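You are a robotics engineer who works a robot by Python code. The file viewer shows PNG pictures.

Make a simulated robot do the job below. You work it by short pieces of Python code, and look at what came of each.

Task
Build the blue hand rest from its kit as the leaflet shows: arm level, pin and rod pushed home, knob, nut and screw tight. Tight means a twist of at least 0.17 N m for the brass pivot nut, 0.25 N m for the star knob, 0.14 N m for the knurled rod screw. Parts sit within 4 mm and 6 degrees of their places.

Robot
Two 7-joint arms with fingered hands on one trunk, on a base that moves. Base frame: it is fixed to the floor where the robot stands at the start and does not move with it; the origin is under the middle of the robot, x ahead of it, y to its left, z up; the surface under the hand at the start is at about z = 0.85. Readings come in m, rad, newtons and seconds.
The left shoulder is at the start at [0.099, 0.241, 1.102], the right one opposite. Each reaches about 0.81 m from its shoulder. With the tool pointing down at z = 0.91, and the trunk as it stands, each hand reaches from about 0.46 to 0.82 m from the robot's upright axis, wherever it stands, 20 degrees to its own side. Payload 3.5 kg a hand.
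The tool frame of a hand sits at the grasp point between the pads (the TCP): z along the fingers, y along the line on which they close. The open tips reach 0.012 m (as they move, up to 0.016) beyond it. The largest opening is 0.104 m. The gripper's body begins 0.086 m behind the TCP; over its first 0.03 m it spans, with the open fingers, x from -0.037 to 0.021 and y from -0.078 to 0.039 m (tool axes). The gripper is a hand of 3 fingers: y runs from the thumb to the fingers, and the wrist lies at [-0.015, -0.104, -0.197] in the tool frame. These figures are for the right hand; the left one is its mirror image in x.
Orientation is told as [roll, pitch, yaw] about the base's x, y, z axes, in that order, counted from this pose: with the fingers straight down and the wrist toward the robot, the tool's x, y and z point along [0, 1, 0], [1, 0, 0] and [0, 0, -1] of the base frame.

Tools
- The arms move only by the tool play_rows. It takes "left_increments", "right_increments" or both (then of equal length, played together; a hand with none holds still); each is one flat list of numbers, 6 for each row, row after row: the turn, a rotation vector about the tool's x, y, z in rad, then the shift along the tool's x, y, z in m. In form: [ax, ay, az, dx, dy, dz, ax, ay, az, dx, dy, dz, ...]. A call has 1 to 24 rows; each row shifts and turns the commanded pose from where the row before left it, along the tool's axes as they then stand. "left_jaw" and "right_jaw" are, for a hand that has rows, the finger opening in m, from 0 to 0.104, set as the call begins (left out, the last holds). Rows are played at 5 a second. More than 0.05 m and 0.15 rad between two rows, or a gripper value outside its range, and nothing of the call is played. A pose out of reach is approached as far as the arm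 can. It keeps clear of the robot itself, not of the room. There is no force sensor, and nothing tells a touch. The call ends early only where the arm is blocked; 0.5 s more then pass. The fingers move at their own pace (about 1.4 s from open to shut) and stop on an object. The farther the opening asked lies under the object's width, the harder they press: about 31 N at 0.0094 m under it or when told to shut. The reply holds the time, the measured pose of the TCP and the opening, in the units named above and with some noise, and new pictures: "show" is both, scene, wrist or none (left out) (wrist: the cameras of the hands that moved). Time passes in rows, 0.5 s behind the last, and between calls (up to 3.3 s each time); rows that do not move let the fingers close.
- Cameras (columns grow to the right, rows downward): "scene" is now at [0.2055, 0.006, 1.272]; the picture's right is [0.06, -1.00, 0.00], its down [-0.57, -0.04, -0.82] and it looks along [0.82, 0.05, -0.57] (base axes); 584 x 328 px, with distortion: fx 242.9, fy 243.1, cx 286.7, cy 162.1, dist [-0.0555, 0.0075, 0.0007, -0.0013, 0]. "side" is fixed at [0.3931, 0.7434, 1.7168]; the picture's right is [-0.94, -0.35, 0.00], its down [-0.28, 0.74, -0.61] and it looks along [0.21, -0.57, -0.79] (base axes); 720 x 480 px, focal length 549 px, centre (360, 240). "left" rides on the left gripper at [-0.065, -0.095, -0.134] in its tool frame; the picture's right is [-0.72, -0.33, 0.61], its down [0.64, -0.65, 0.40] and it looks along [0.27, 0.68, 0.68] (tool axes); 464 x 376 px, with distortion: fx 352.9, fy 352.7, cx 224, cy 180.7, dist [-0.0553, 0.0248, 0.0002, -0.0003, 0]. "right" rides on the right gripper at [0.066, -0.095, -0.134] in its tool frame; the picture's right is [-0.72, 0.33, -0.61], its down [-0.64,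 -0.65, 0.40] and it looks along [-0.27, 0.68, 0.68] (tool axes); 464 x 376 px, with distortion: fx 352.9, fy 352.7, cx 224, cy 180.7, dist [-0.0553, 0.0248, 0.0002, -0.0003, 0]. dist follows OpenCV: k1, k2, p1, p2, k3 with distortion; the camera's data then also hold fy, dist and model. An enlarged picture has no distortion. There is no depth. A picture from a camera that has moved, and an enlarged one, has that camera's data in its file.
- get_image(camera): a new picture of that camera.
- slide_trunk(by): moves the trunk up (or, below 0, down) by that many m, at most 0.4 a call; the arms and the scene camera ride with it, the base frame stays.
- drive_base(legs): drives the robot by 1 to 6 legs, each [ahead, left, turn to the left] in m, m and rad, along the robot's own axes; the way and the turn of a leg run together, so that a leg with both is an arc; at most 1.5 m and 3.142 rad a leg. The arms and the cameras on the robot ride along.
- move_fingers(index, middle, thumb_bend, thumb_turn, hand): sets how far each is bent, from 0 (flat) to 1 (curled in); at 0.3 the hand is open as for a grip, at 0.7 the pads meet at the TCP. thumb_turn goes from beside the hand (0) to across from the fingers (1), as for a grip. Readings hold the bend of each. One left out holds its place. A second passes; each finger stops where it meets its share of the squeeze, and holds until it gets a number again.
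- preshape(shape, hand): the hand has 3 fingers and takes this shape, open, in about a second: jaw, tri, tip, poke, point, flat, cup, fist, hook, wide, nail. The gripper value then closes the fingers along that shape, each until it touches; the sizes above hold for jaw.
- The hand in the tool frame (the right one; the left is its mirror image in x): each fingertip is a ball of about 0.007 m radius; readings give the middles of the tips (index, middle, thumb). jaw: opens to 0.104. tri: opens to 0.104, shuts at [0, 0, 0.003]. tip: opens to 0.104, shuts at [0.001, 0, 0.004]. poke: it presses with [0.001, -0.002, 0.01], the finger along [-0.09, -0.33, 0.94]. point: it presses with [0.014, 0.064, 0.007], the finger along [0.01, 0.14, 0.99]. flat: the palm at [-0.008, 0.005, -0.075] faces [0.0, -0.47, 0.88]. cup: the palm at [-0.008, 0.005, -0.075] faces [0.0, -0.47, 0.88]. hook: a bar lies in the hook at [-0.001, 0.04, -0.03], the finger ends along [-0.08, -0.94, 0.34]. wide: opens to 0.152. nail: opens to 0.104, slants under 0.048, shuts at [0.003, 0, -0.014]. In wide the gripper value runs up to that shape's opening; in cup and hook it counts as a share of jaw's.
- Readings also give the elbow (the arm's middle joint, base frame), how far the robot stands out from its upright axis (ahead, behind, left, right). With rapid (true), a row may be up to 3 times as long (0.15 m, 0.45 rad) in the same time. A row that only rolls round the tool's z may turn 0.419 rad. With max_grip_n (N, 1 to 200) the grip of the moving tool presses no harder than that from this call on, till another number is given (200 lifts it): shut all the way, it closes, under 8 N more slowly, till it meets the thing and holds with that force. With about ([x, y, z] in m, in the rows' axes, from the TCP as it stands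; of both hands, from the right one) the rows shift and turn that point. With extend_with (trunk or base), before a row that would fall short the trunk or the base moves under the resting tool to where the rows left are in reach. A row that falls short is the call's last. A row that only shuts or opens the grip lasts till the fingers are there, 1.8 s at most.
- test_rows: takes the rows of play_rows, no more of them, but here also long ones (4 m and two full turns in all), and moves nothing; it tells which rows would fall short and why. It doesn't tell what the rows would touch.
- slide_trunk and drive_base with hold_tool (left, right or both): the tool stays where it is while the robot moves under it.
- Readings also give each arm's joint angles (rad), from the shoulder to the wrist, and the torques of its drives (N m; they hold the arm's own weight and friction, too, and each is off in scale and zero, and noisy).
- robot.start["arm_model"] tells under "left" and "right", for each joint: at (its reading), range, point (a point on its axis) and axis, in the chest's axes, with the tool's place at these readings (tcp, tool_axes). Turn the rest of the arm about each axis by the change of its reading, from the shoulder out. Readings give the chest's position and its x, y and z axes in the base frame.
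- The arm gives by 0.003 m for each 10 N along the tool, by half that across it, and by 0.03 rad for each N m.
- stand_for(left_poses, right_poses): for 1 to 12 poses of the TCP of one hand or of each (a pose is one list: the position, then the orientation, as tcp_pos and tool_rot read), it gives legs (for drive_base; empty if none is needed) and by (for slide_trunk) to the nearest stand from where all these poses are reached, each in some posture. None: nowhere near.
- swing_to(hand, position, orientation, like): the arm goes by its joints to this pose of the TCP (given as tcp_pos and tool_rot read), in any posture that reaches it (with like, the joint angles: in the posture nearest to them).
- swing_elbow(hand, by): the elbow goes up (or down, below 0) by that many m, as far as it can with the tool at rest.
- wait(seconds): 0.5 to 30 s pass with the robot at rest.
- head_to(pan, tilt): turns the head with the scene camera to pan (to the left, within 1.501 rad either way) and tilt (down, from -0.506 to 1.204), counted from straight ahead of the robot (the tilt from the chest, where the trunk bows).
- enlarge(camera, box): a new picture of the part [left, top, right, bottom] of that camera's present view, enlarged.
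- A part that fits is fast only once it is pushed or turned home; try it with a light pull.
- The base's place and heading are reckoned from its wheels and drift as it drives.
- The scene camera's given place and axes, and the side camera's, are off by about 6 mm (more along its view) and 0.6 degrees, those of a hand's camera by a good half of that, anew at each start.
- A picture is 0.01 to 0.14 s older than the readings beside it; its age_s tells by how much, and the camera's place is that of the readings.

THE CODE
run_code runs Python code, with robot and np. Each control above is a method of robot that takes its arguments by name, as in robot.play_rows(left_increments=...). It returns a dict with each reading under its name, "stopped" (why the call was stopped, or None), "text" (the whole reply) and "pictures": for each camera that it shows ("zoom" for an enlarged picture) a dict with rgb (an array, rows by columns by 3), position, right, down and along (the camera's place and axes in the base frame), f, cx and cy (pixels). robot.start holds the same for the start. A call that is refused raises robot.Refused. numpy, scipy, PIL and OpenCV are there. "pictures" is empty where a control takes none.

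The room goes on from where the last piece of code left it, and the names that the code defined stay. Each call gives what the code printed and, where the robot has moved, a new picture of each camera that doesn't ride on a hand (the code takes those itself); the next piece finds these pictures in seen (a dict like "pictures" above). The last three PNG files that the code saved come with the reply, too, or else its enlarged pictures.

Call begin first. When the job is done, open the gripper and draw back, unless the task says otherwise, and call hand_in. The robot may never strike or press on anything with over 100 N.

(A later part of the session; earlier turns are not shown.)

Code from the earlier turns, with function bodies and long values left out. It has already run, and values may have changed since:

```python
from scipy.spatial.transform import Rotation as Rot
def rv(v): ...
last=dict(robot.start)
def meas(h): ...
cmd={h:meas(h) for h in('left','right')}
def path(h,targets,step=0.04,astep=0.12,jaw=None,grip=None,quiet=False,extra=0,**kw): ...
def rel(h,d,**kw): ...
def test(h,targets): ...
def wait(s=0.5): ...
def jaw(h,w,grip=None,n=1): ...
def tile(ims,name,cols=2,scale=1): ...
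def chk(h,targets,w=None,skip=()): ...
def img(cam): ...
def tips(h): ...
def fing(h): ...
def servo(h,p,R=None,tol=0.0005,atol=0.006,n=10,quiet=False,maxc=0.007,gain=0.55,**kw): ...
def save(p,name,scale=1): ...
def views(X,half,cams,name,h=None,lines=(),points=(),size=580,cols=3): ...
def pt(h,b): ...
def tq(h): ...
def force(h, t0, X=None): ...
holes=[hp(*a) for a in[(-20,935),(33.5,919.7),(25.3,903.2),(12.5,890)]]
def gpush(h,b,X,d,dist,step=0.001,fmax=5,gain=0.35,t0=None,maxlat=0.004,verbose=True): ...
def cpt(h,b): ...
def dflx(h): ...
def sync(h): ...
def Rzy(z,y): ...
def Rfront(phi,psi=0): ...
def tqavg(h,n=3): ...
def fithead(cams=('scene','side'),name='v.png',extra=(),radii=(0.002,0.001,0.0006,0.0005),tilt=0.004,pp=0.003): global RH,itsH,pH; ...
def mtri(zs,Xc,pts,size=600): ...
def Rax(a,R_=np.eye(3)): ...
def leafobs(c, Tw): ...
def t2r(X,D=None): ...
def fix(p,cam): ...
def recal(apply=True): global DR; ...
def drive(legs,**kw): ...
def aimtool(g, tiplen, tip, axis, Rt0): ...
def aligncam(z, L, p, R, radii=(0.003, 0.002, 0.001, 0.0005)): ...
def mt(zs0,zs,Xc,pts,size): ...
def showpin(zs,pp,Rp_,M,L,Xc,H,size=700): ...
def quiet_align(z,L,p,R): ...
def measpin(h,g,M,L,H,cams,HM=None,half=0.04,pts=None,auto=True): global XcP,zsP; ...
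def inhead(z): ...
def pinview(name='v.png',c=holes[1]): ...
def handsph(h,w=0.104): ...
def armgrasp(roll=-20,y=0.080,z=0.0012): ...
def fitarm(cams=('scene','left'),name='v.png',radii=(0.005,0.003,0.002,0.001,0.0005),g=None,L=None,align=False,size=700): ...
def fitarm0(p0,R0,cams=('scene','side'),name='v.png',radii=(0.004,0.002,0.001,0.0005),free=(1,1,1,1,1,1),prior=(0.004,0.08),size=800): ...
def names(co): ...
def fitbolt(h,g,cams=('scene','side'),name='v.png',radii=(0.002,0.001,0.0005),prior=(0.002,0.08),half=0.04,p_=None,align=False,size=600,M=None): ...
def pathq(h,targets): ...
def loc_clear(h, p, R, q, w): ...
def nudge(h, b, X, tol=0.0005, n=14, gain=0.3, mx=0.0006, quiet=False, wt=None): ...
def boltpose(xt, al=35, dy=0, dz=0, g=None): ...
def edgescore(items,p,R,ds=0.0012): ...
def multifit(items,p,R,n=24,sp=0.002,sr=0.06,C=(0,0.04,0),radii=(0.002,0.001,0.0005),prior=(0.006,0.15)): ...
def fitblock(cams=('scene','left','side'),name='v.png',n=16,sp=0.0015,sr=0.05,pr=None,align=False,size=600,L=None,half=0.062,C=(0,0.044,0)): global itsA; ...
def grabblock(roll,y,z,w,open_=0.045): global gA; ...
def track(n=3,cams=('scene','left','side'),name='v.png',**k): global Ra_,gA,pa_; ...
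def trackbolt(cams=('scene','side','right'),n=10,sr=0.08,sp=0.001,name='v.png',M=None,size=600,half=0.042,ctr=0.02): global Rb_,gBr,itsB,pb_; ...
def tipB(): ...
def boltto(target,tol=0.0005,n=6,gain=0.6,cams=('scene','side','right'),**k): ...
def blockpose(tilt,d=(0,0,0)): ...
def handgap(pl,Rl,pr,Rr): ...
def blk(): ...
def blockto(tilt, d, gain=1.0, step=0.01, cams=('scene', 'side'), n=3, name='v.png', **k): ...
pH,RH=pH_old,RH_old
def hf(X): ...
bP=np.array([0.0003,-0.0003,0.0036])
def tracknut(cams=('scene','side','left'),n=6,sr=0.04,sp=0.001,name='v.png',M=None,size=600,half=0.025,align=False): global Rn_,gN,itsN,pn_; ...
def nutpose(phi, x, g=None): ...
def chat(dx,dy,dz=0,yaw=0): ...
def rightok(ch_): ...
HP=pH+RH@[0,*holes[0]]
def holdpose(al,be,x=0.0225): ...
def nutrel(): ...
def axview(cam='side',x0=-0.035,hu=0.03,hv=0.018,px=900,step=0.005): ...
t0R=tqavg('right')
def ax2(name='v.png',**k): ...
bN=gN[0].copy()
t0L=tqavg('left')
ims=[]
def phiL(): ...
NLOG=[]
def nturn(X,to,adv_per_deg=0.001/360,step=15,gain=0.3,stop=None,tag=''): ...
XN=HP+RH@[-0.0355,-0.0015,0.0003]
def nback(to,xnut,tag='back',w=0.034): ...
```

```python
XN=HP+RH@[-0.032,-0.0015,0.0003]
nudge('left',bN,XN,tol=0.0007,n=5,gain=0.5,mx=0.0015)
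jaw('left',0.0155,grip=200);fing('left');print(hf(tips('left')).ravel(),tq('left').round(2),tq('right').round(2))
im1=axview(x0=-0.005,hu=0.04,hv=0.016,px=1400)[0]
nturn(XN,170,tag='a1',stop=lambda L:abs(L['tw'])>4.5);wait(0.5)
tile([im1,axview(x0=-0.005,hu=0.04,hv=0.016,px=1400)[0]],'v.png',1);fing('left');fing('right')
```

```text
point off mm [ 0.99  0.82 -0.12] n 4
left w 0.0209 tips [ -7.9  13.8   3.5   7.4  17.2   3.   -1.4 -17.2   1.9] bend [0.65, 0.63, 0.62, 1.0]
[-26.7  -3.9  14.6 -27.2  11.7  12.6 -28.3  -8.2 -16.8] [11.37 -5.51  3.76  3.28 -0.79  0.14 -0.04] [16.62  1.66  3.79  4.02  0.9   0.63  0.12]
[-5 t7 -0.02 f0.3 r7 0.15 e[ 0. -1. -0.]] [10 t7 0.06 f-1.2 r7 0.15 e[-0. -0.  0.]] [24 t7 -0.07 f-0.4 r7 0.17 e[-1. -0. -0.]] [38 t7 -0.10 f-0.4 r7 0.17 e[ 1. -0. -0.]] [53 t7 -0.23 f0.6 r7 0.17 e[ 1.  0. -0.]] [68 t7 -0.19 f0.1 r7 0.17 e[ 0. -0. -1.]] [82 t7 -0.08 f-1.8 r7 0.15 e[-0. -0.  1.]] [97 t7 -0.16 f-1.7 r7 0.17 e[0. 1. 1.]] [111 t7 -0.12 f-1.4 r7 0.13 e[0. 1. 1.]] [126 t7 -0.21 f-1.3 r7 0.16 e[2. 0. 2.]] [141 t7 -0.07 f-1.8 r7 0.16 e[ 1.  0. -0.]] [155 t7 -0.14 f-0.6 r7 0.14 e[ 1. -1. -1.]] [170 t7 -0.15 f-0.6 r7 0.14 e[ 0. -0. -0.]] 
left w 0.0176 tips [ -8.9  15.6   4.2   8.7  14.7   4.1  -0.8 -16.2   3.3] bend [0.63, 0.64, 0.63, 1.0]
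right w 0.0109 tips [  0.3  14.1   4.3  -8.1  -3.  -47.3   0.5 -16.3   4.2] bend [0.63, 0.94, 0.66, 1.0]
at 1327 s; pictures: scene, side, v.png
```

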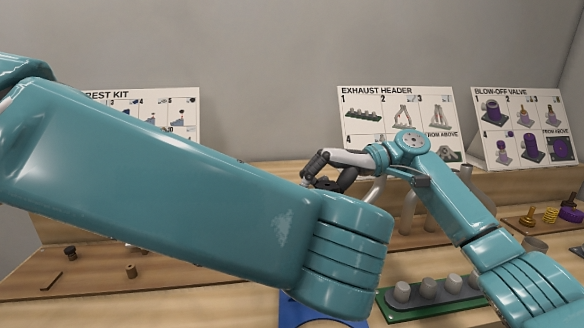

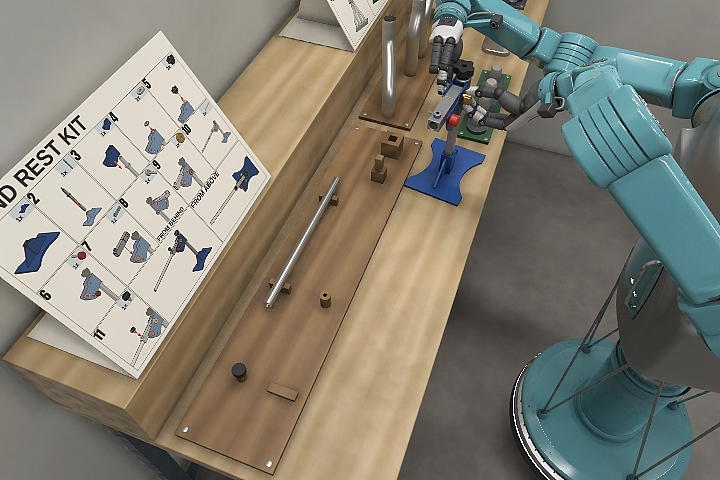

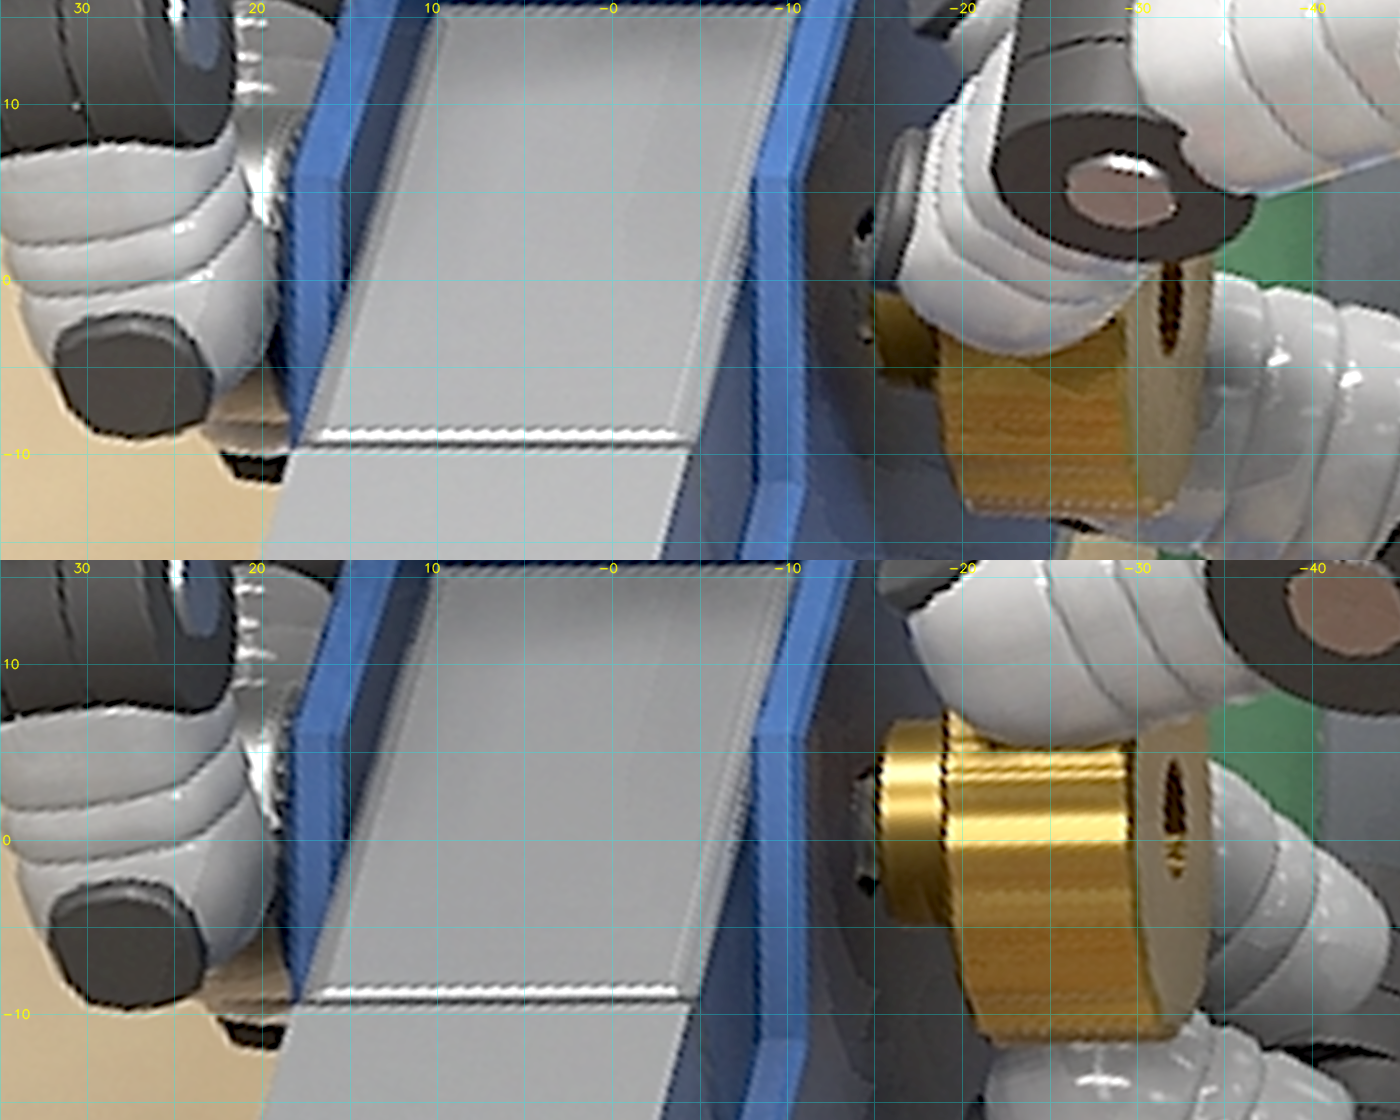

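```python
wait(0.5);t0L=tqavg('left');t0R=tqavg('right');ims=[]
X0=pt('left',bN)
for k_ in range(3):
    gpush('left',bN,X0,RH[:,0],0.001,step=0.0005,fmax=5,t0=t0L,gain=0.0);wait(0.5)
    print(force('right',t0R).round(1),hf(tips('right')).ravel())
    ims.append(axview(x0=-0.005,hu=0.04,hv=0.013,px=1400)[0])
tile(ims,'v.png',1);fing('left')
```

```text
0.5 rel [0.6 0.  0.8] lag [-0.9 -0.2  0. ] F [-1.3  0.2 -1. ]
1.0 rel [0.4 1.  1. ] lag [-1.6  0.9  0.2] F [-0.7  0.9 -0.1]
[ 1.   0.2 -0.2] [ 22.3  12.6   5.9  43.3 -32.8  31.4  21.7 -10.9 -12.8]
0.5 rel [0.9 0.9 1.1] lag [-1.6  0.8  0.3] F [-0.   0.3 -0.9]
1.0 rel [ 2.2 -0.   0.5] lag [-0.8  0.  -0.3] F [-0.6  1.  -0.6]
[ 1.2 -0.6  0.1] [ 22.3  13.1   6.9  43.5 -32.2  32.4  21.7 -10.4 -11.8]
0.5 rel [2.7 0.1 0. ] lag [-0.7  0.2 -0.8] F [ 1.6  0.1 -1.4]
1.0 rel [ 3.4 -0.8 -1.3] lag [-0.5 -0.6 -2.1] F [ 0.8  0.4 -1.4]
[ 1.1 -0.3 -0.1] [ 21.8  13.4   5.8  42.9 -32.1  31.3  21.2 -10.1 -12.9]
left w 0.0183 tips [ -8.1  14.9   3.4   8.7  14.7   3.3  -1.6 -17.2   3.3] bend [0.64, 0.64, 0.63, 1.0]
at 1335 s; pictures: scene, side, v.png
```

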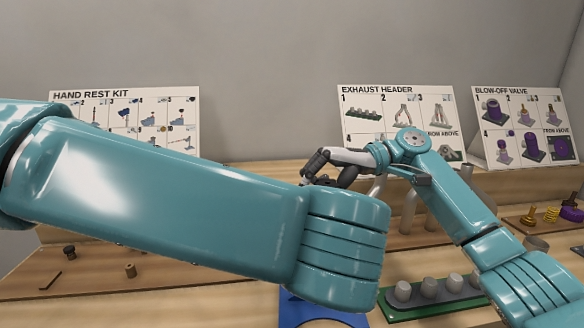

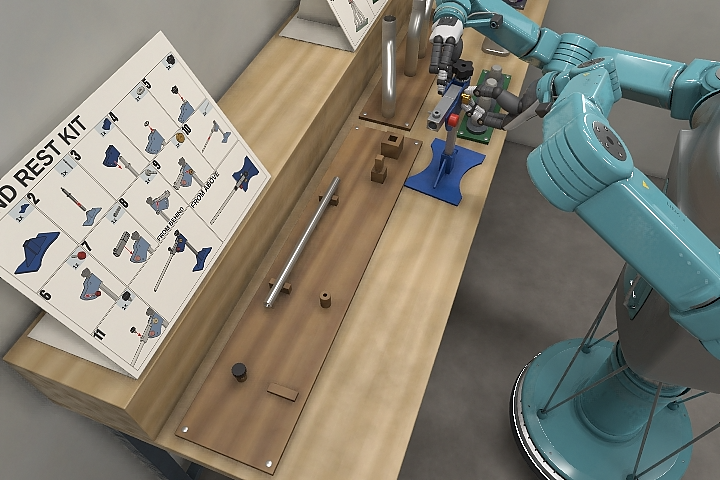

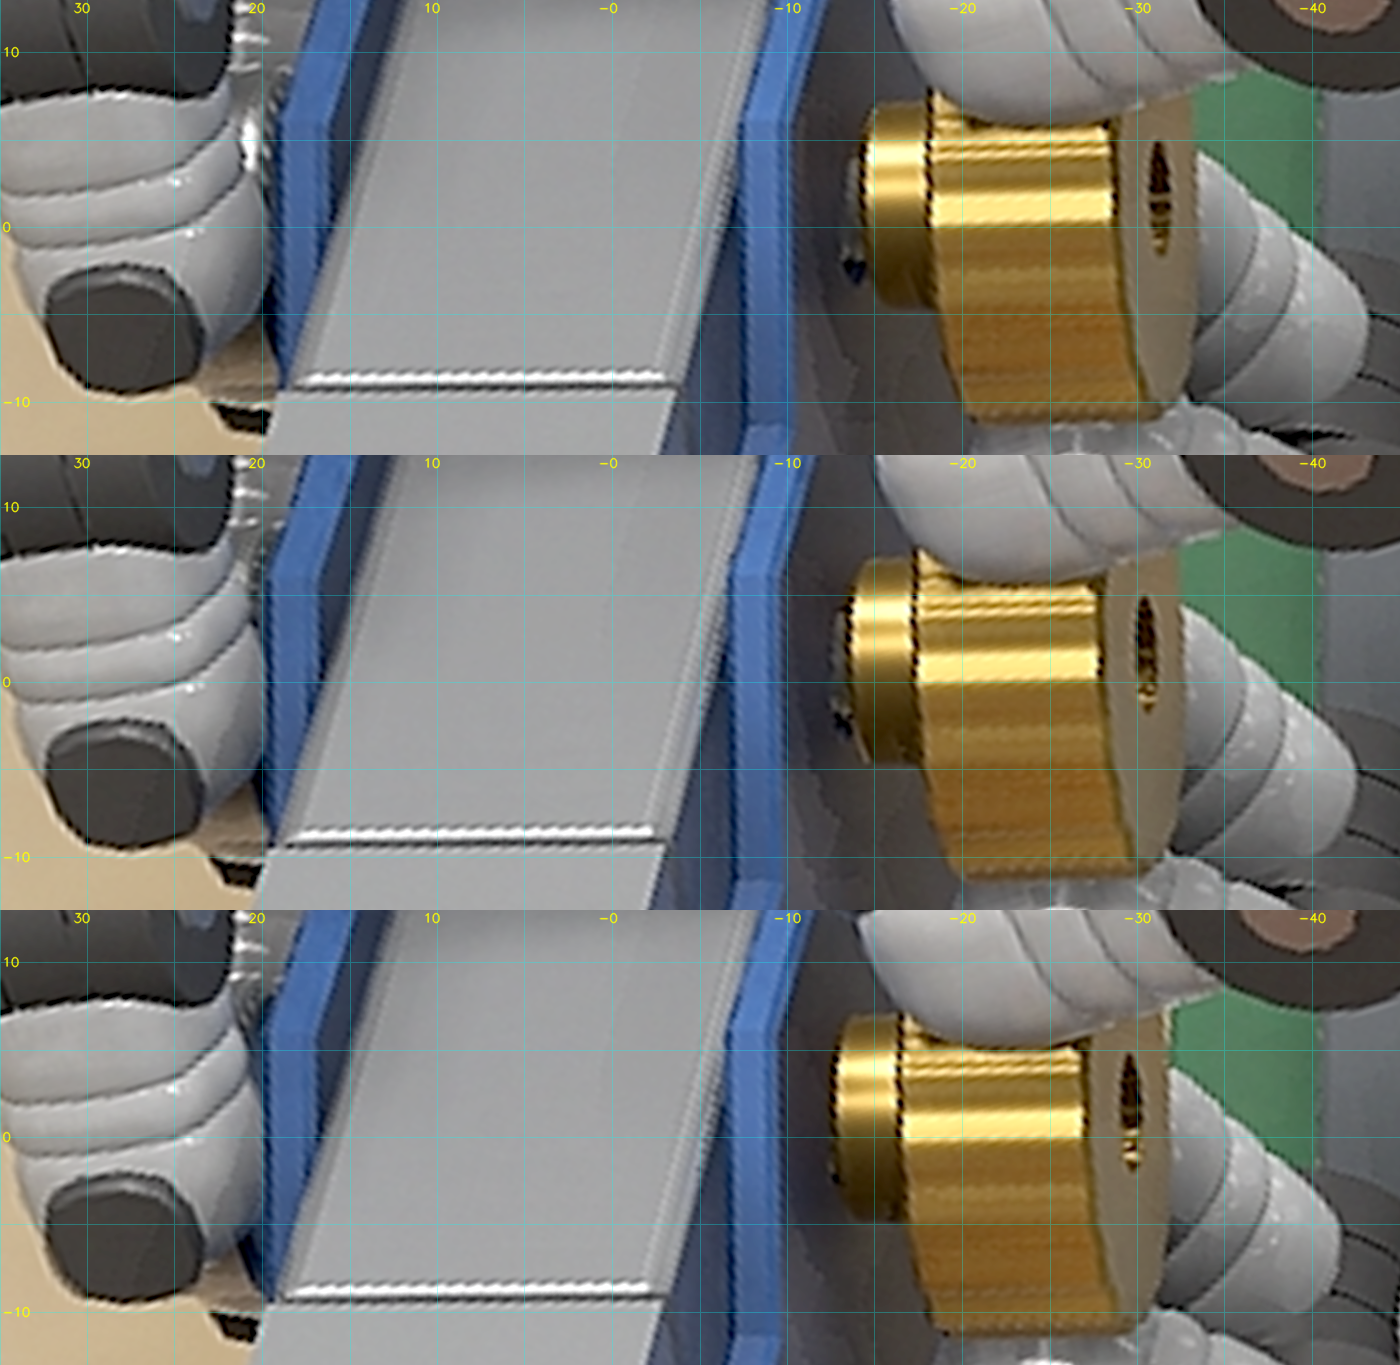

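```python
Z=views(HP+RH@[0.019,0,0],0.018,('right','side','scene'),'v.png')
Z2=views(HP+RH@[-0.027,0,0],0.018,('left','side','right'),'w.png')
```

```text
at 1335 s; pictures: v.png, w.png
```

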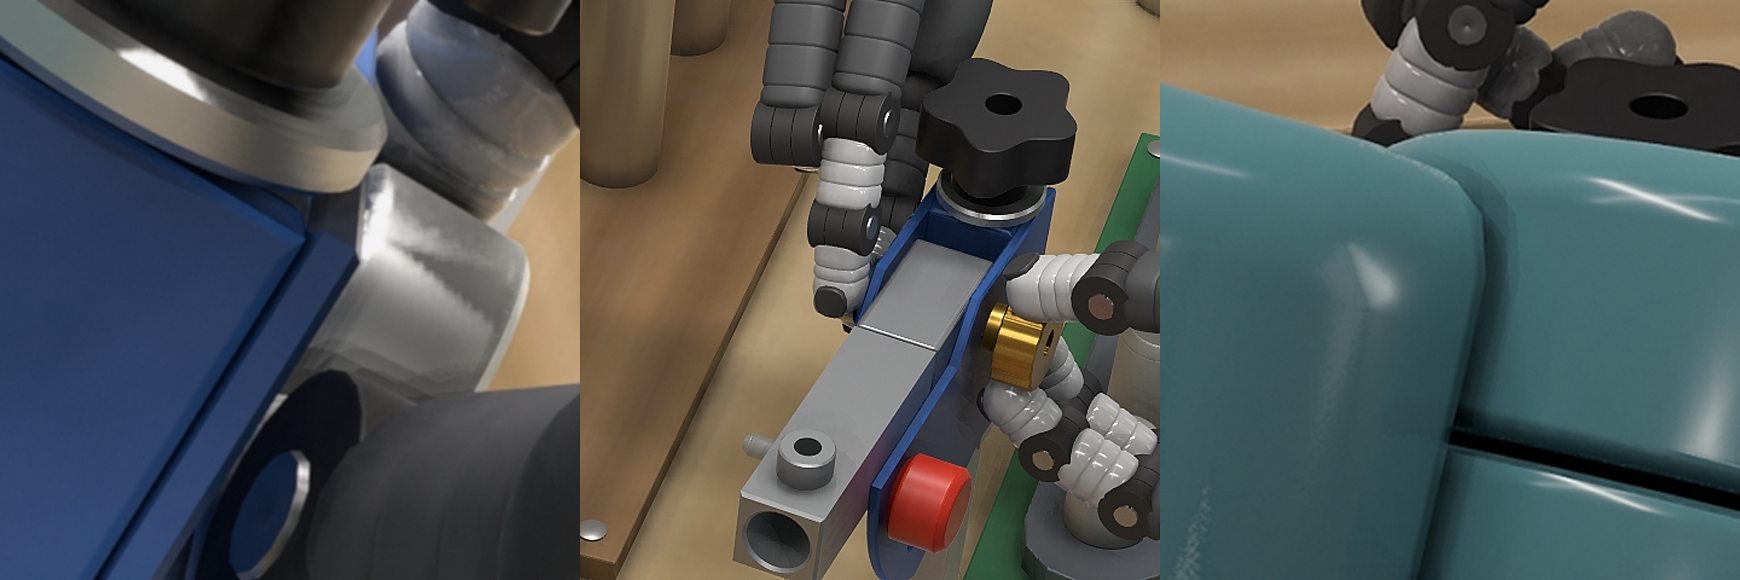

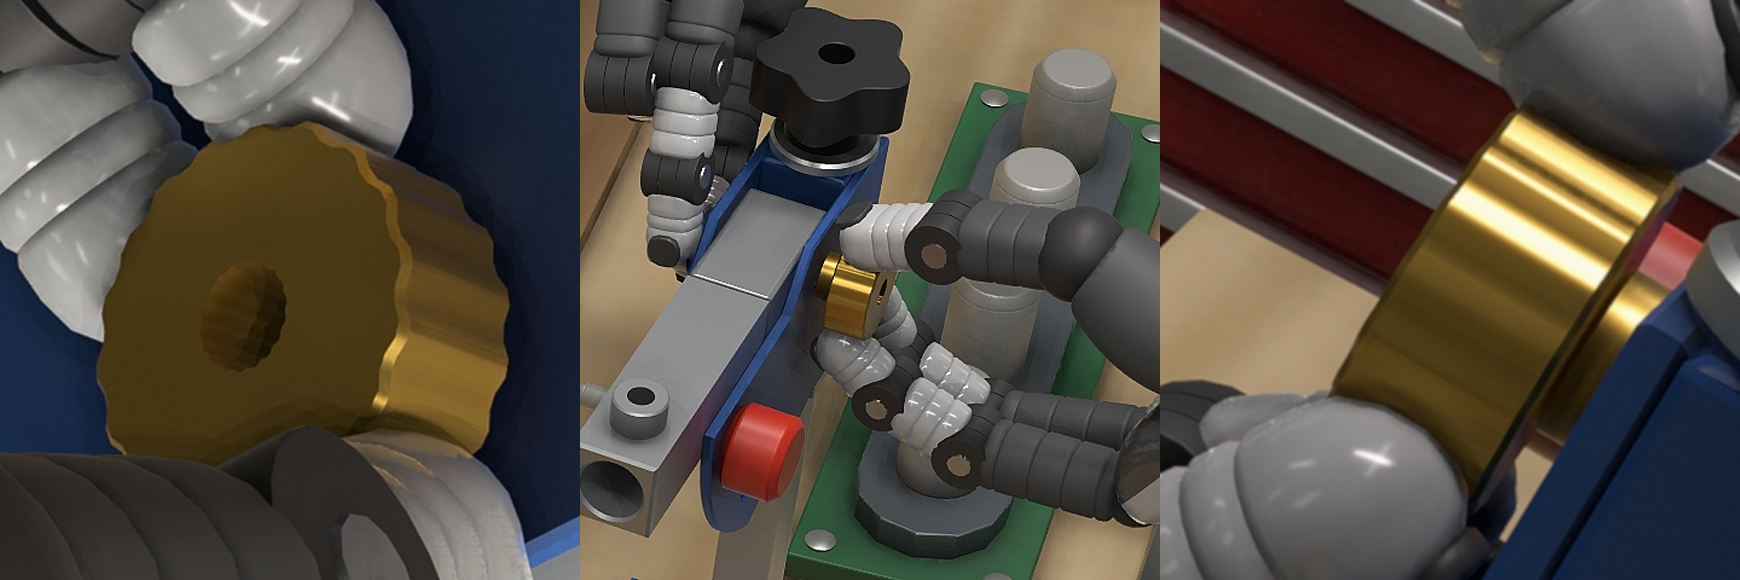

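```python
im,v=axview('right',x0=0.0,hu=0.04,hv=0.016,px=1600);print(v,inhead(img('right'))['position']-[0,*holes[0]])
save(im,'v.png')
```

```text
[-0.      0.2943  0.9557] [-0.0033 -0.1722  0.053 ]
at 1335 s; pictures: v.png
```

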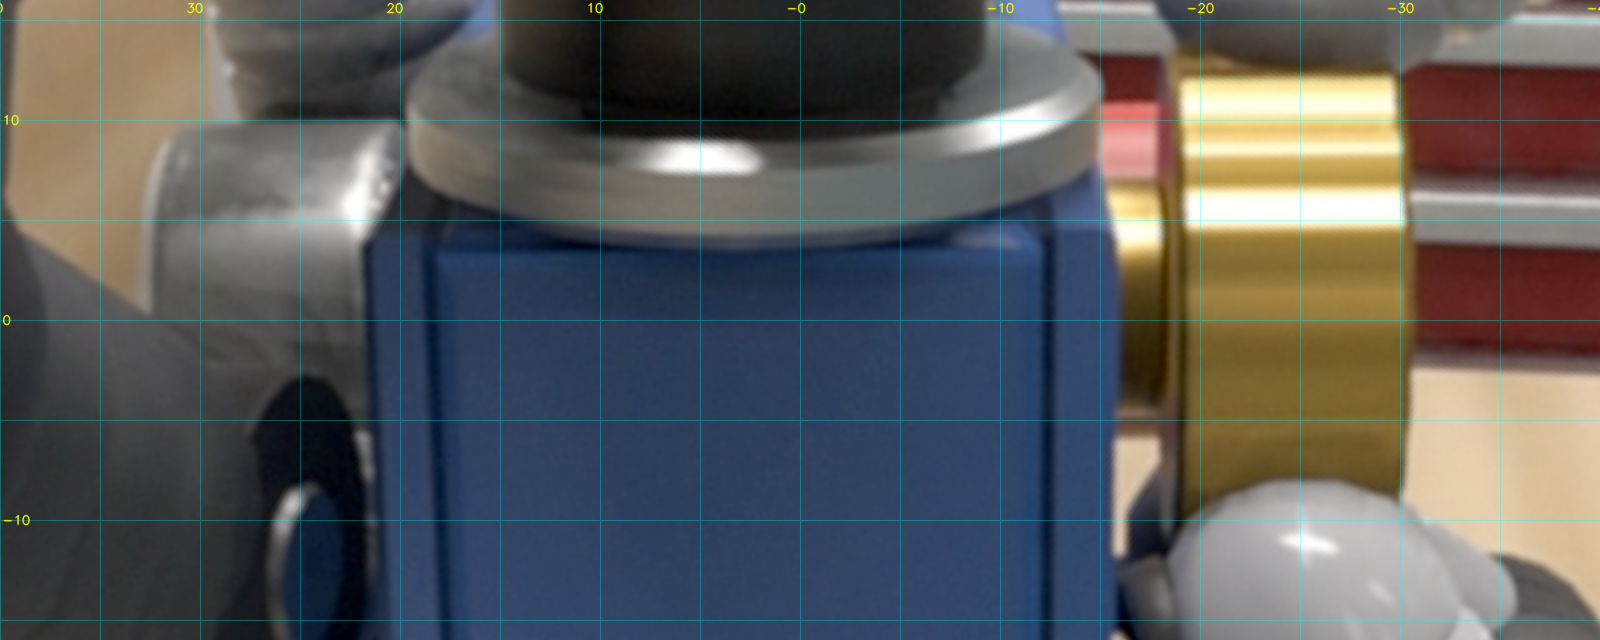

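```python
nback(-20,-0.0365)
jaw('right',0.027,grip=200);wait(0.5);sync('right')
fithead(cams=('side',),name=None,pp=0.001);HP=pH+RH@[0,*holes[0]]
nudge('right',bP,HP+RH@[0.0265,-0.0003,-0.0003],n=7,gain=0.5,mx=0.0015,tol=0.0006);print(hf(tips('right')).ravel())
im,v=axview('right',x0=0.0,hu=0.04,hv=0.02,px=1400);im2=axview(x0=0,hu=0.04,hv=0.014,px=1400)[0]
tile([im,im2],'v.png',1)
```

```text
point off mm [-0.15  2.21 -0.31] n 3
phi -19.944487000154435 [0.2882, 0.1795, 0.9239] [-32.5  -0.4  24.5 -32.8  16.   19.  -33.3  -9.  -24.7]
head [ 0.5166 -0.1331  1.0956] [-0.38  2.21 -8.58] (142, 0.22)
point off mm [-0.16  0.03 -0.02] n 6
[ 25.2  14.9  13.9  46.6 -33.7  33.5  27.6 -16.4 -14.5]
at 1353 s; pictures: scene, side, v.png
```

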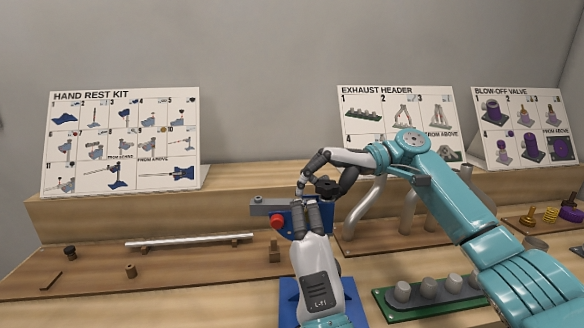

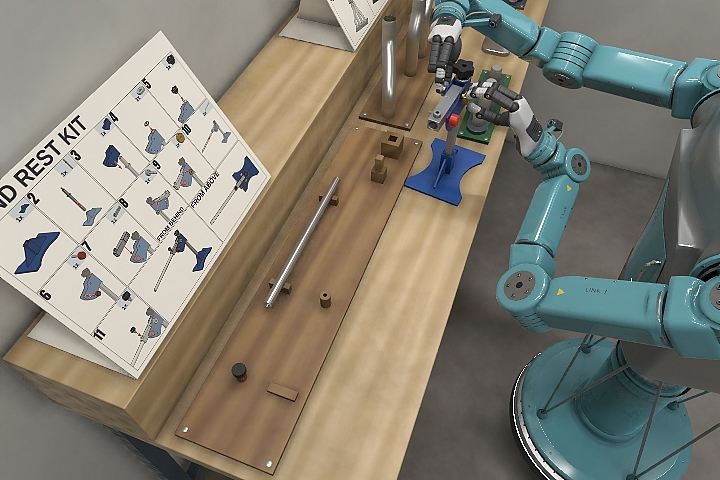

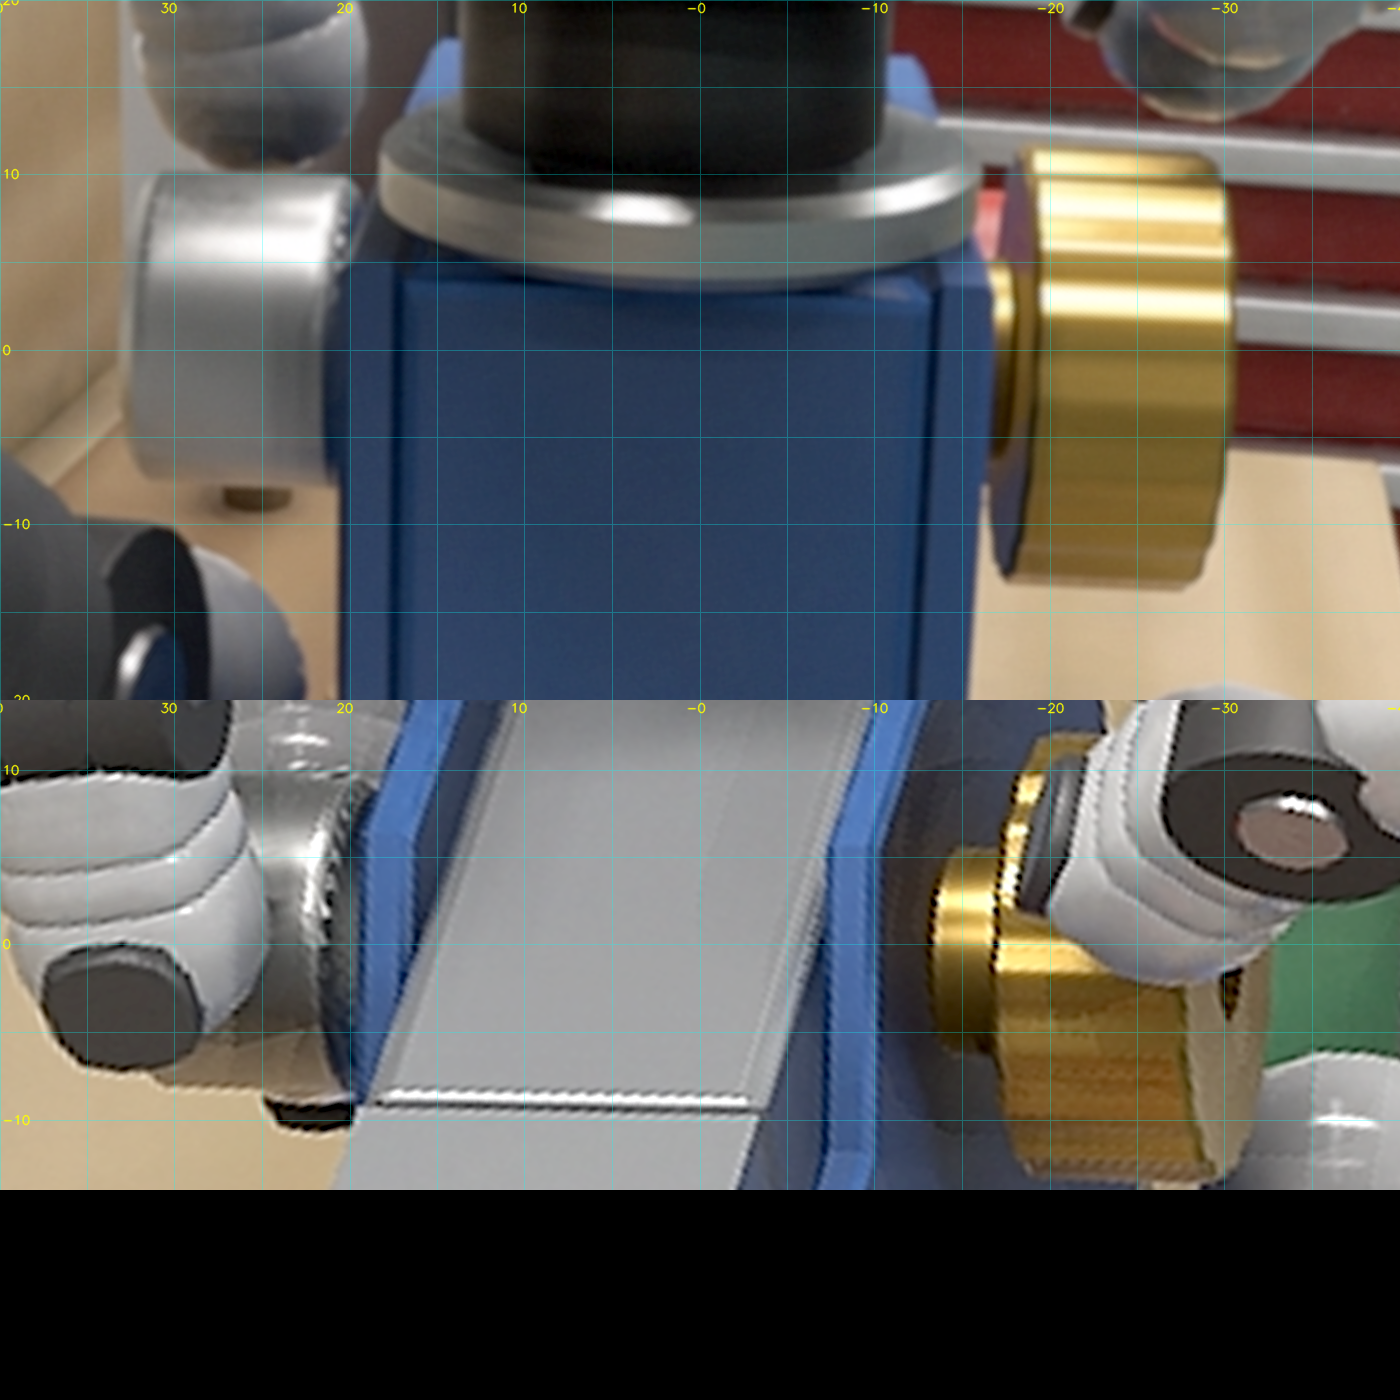

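```python
pH=np.array([0.5172,-0.1326,1.0954]);RH=Rot.from_euler('xyz',[-0.22,-0.1,-8.0],degrees=True).as_matrix()
fithead(name='w.png',pp=0.001,tilt=0.001);HP=pH+RH@[0,*holes[0]]
print(hf(tips('right')).ravel())
rel('right',RH@[0.001,0,0.0005],quiet=True,extra=1)
jaw('right',0.0,grip=18);jaw('right',0.0,grip=18);fing('right');print(hf(tips('right')).ravel())
X_=pt('right',bP);rel('right',-RH[:,0]*0.0005,quiet=True);t0R=tq('right')
gpush('right',bP,X_,-RH[:,0],0.004,step=0.001,fmax=3,t0=t0R,gain=0.0);fing('right');print(hf(tips('right')).ravel())
def ax3(name='v.png'):
    tile([axview('right',x0=0.0,hu=0.042,hv=0.015,px=1400)[0],axview(x0=0,hu=0.042,hv=0.015,px=1400)[0]],name,1)
ax3()
```

```text
head [ 0.5169 -0.1326  1.0955] [-0.14  0.21 -7.83] (342, 0.13)
[ 25.4  14.1  12.9  46.9 -34.7  32.   26.4 -17.5 -15.3]
right w 0.0152 tips [  0.8  13.2   3.3  -8.   -1.8 -56.5   0.1 -12.3   1.7] bend [0.65, 1.0, 0.66, 1.0]
[ 26.9   9.6   8.4  50.5 -38.7  39.8  28.  -10.2  -7.6]
1.0 rel [-2.1 -0.4 -1.4] lag [ 0.7 -0.4  0.2] F [ 0.2  0.5 -0.3]
2.0 rel [-2.1  1.5 -0.4] lag [1.7 1.3 1.2] F [ 0.3  0.4 -0.3]
3.0 rel [-3.2  0.1 -0.8] lag [ 1.5 -0.2  0.8] F [ 0.8  0.3 -0.2]
4.0 rel [-3.2  0.4 -1.5] lag [ 2.5 -0.   0.1] F [2.6 0.4 0.3]
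right w 0.0153 tips [  0.7  15.2   2.7  -8.1  -2.  -57.6   0.1 -12.3   1.7] bend [0.64, 1.0, 0.66, 1.0]
[ 23.9  10.7   8.6  47.6 -39.6  38.9  24.8 -10.3  -9.2]
at 1357 s; pictures: scene, side, w.png, v.png
```

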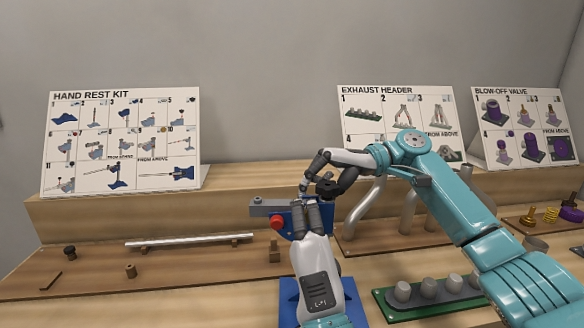

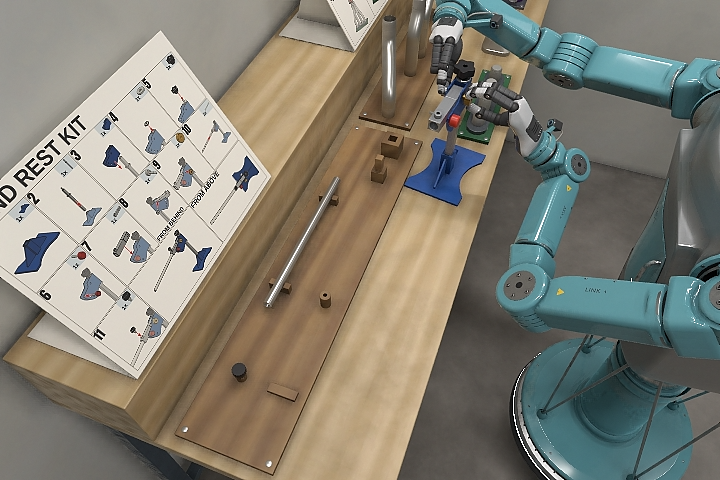

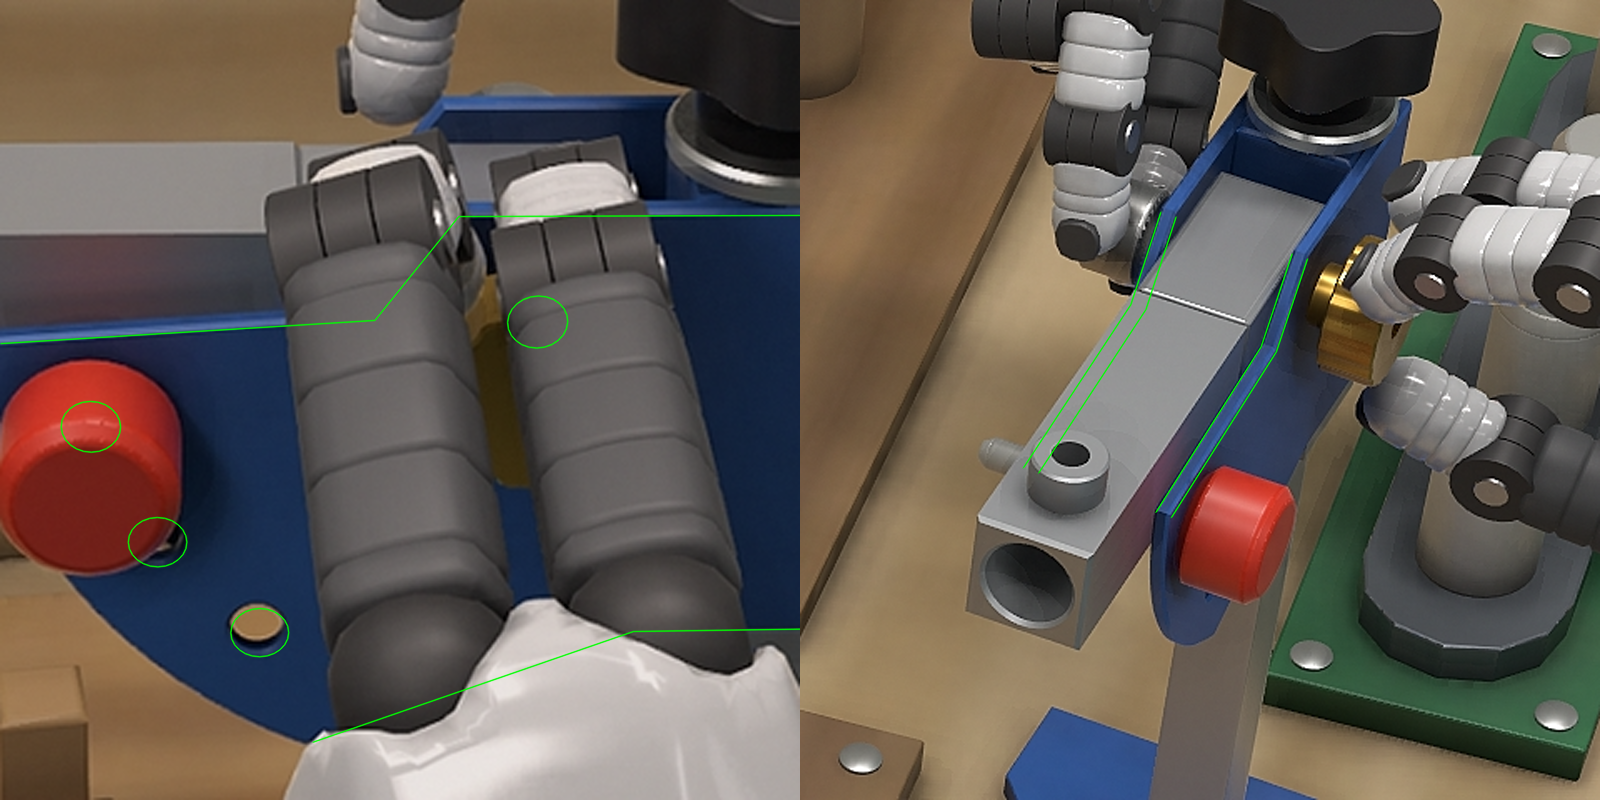

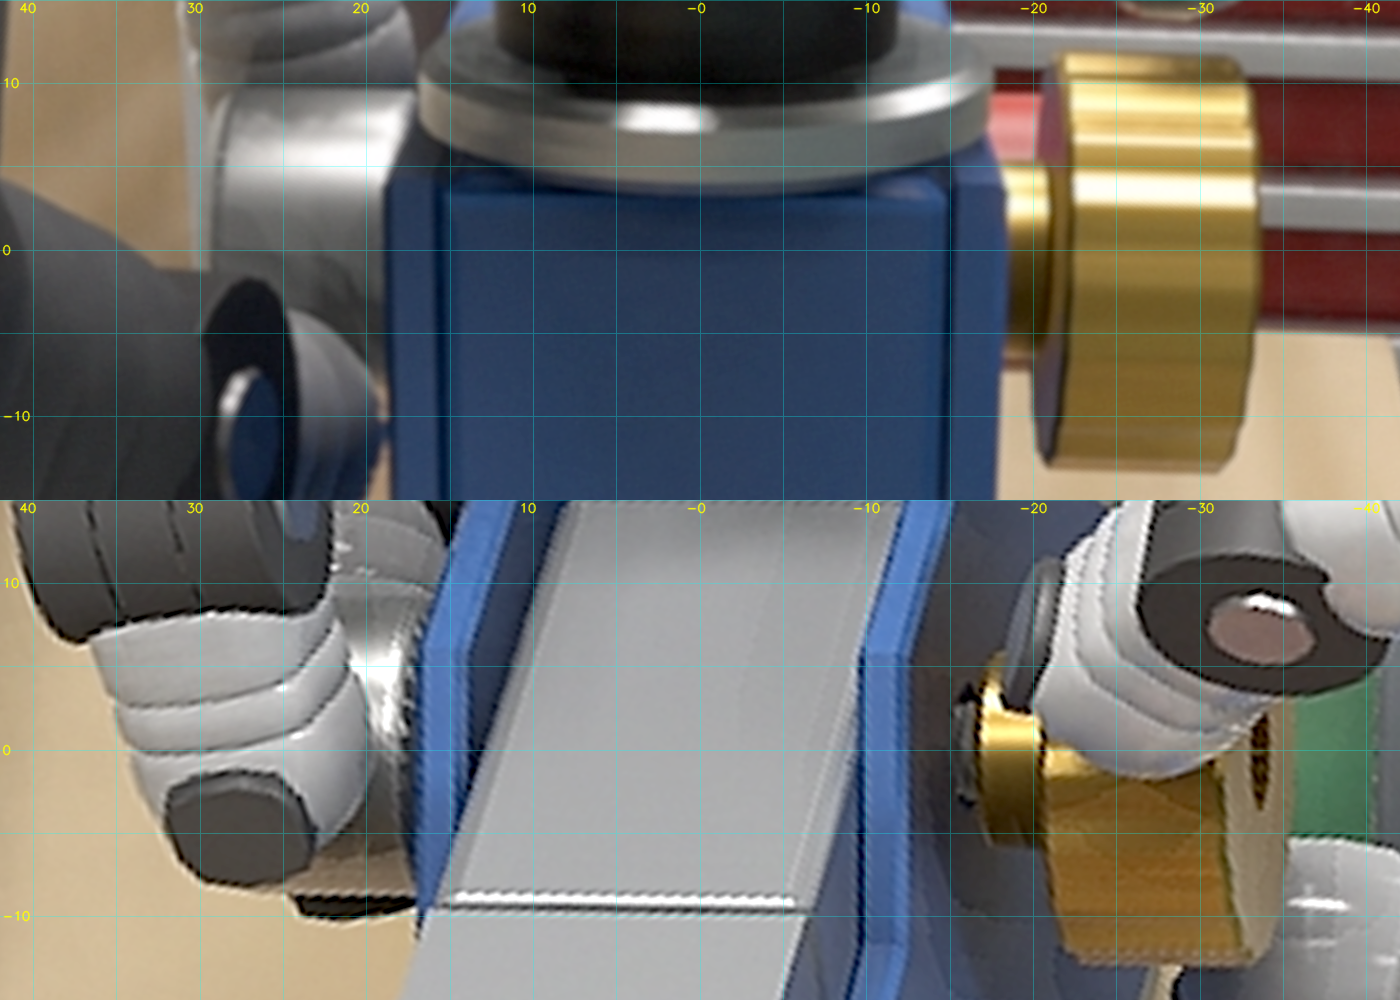

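```python
t0R=tqavg('right')
X_=pt('left',bN);print(hf(X_))
nudge('left',bN,HP+RH@[-0.0355,-0.0012,0.0],tol=0.0007,n=5,gain=0.5,mx=0.001)
jaw('left',0.0155,grip=200);fing('left');print(hf(tips('left')).ravel())
t0L=tqavg('left');X0=pt('left',bN)
gpush('left',bN,X0,RH[:,0],0.0025,step=0.0005,fmax=4,t0=t0L,gain=0.0);print('right F',force('right',t0R).round(1))
XN=HP+RH@[-0.033,-0.0012,0.0]
rv_=lambda:axview('right',x0=0.0,hu=0.042,hv=0.0135,px=1100)[0]
ims=[rv_()]
for to in(45,110,170):
    if nturn(XN,to,tag='a2',stop=lambda L:abs(L['tw'])>4.5): break
    print('right F',force('right',t0R).round(1));ims.append(rv_())
tile(ims,'v.png',1);fing('right')
```

```text
[-36.9   0.7  -0.3]
point off mm [-0.45 -0.41  0.29] n 2
left w 0.0184 tips [ -8.2  14.4   4.2   8.8  17.4   3.1  -1.1 -16.3   1.4] bend [0.65, 0.63, 0.63, 1.0]
[-31.3  -5.2  15.9 -32.4  11.8  12.9 -34.   -9.  -15.4]
0.5 rel [0. 0. 0.] lag [-0.7 -0.3  1.1] F [ 0.2  0.1 -0.1]
1.0 rel [ 2.4 -0.1 -0.6] lag [ 1.2 -0.3  0.5] F [-2.   0.9 -0.4]
1.5 rel [ 2.4 -0.1 -0.5] lag [ 0.7 -0.2  0.6] F [-1.9  0.6 -0.5]
2.0 rel [ 2.7 -0.5 -0.5] lag [ 0.5 -0.6  0.6] F [-2.6  0.6 -0.4]
2.5 rel [ 1.4 -1.   0.6] lag [-1.3 -1.   1.7] F [-2.6 -0.4 -0.5]
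right F [-0.4  0.  -0.9]
[-4 t7 -0.12 f1.0 r7 0.27 e[-1. -1. -2.]] [12 t7 -0.19 f-0.2 r7 0.25 e[-0. -2. -2.]] [29 t7 -0.20 f0.1 r7 0.26 e[-0.  0. -1.]] [45 t7 -0.16 f0.1 r7 0.25 e[-1. -0. -2.]] 
right F [ 0.6 -0.5 -1.3]
[61 t7 -0.27 f-0.2 r7 0.26 e[-0.  1. -1.]] [77 t7 -0.23 f-0.9 r7 0.28 e[-1.  0.  1.]] [93 t7 -0.21 f1.3 r7 0.23 e[0. 2. 1.]] [110 t7 -0.24 f0.5 r7 0.23 e[0. 0. 2.]] 
right F [-1.6  0.  -1.3]
[125 t7 -0.14 f-0.2 r7 0.18 e[0. 0. 2.]] [140 t7 -0.14 f-0.2 r7 0.15 e[ 0.  0. -1.]] [155 t7 -0.23 f-0.2 r7 0.13 e[ 1.  0. -0.]] [170 t7 -0.19 f-0.2 r7 0.16 e[ 0.  0. -0.]] 
right F [-3.1 -0.3 -0.7]
right w 0.0147 tips [ -0.1  13.9   3.1  -7.9  -2.3 -58.8   0.1 -12.3   1.5] bend [0.65, 1.0, 0.66, 1.0]
at 1377 s; pictures: scene, side, v.png
```

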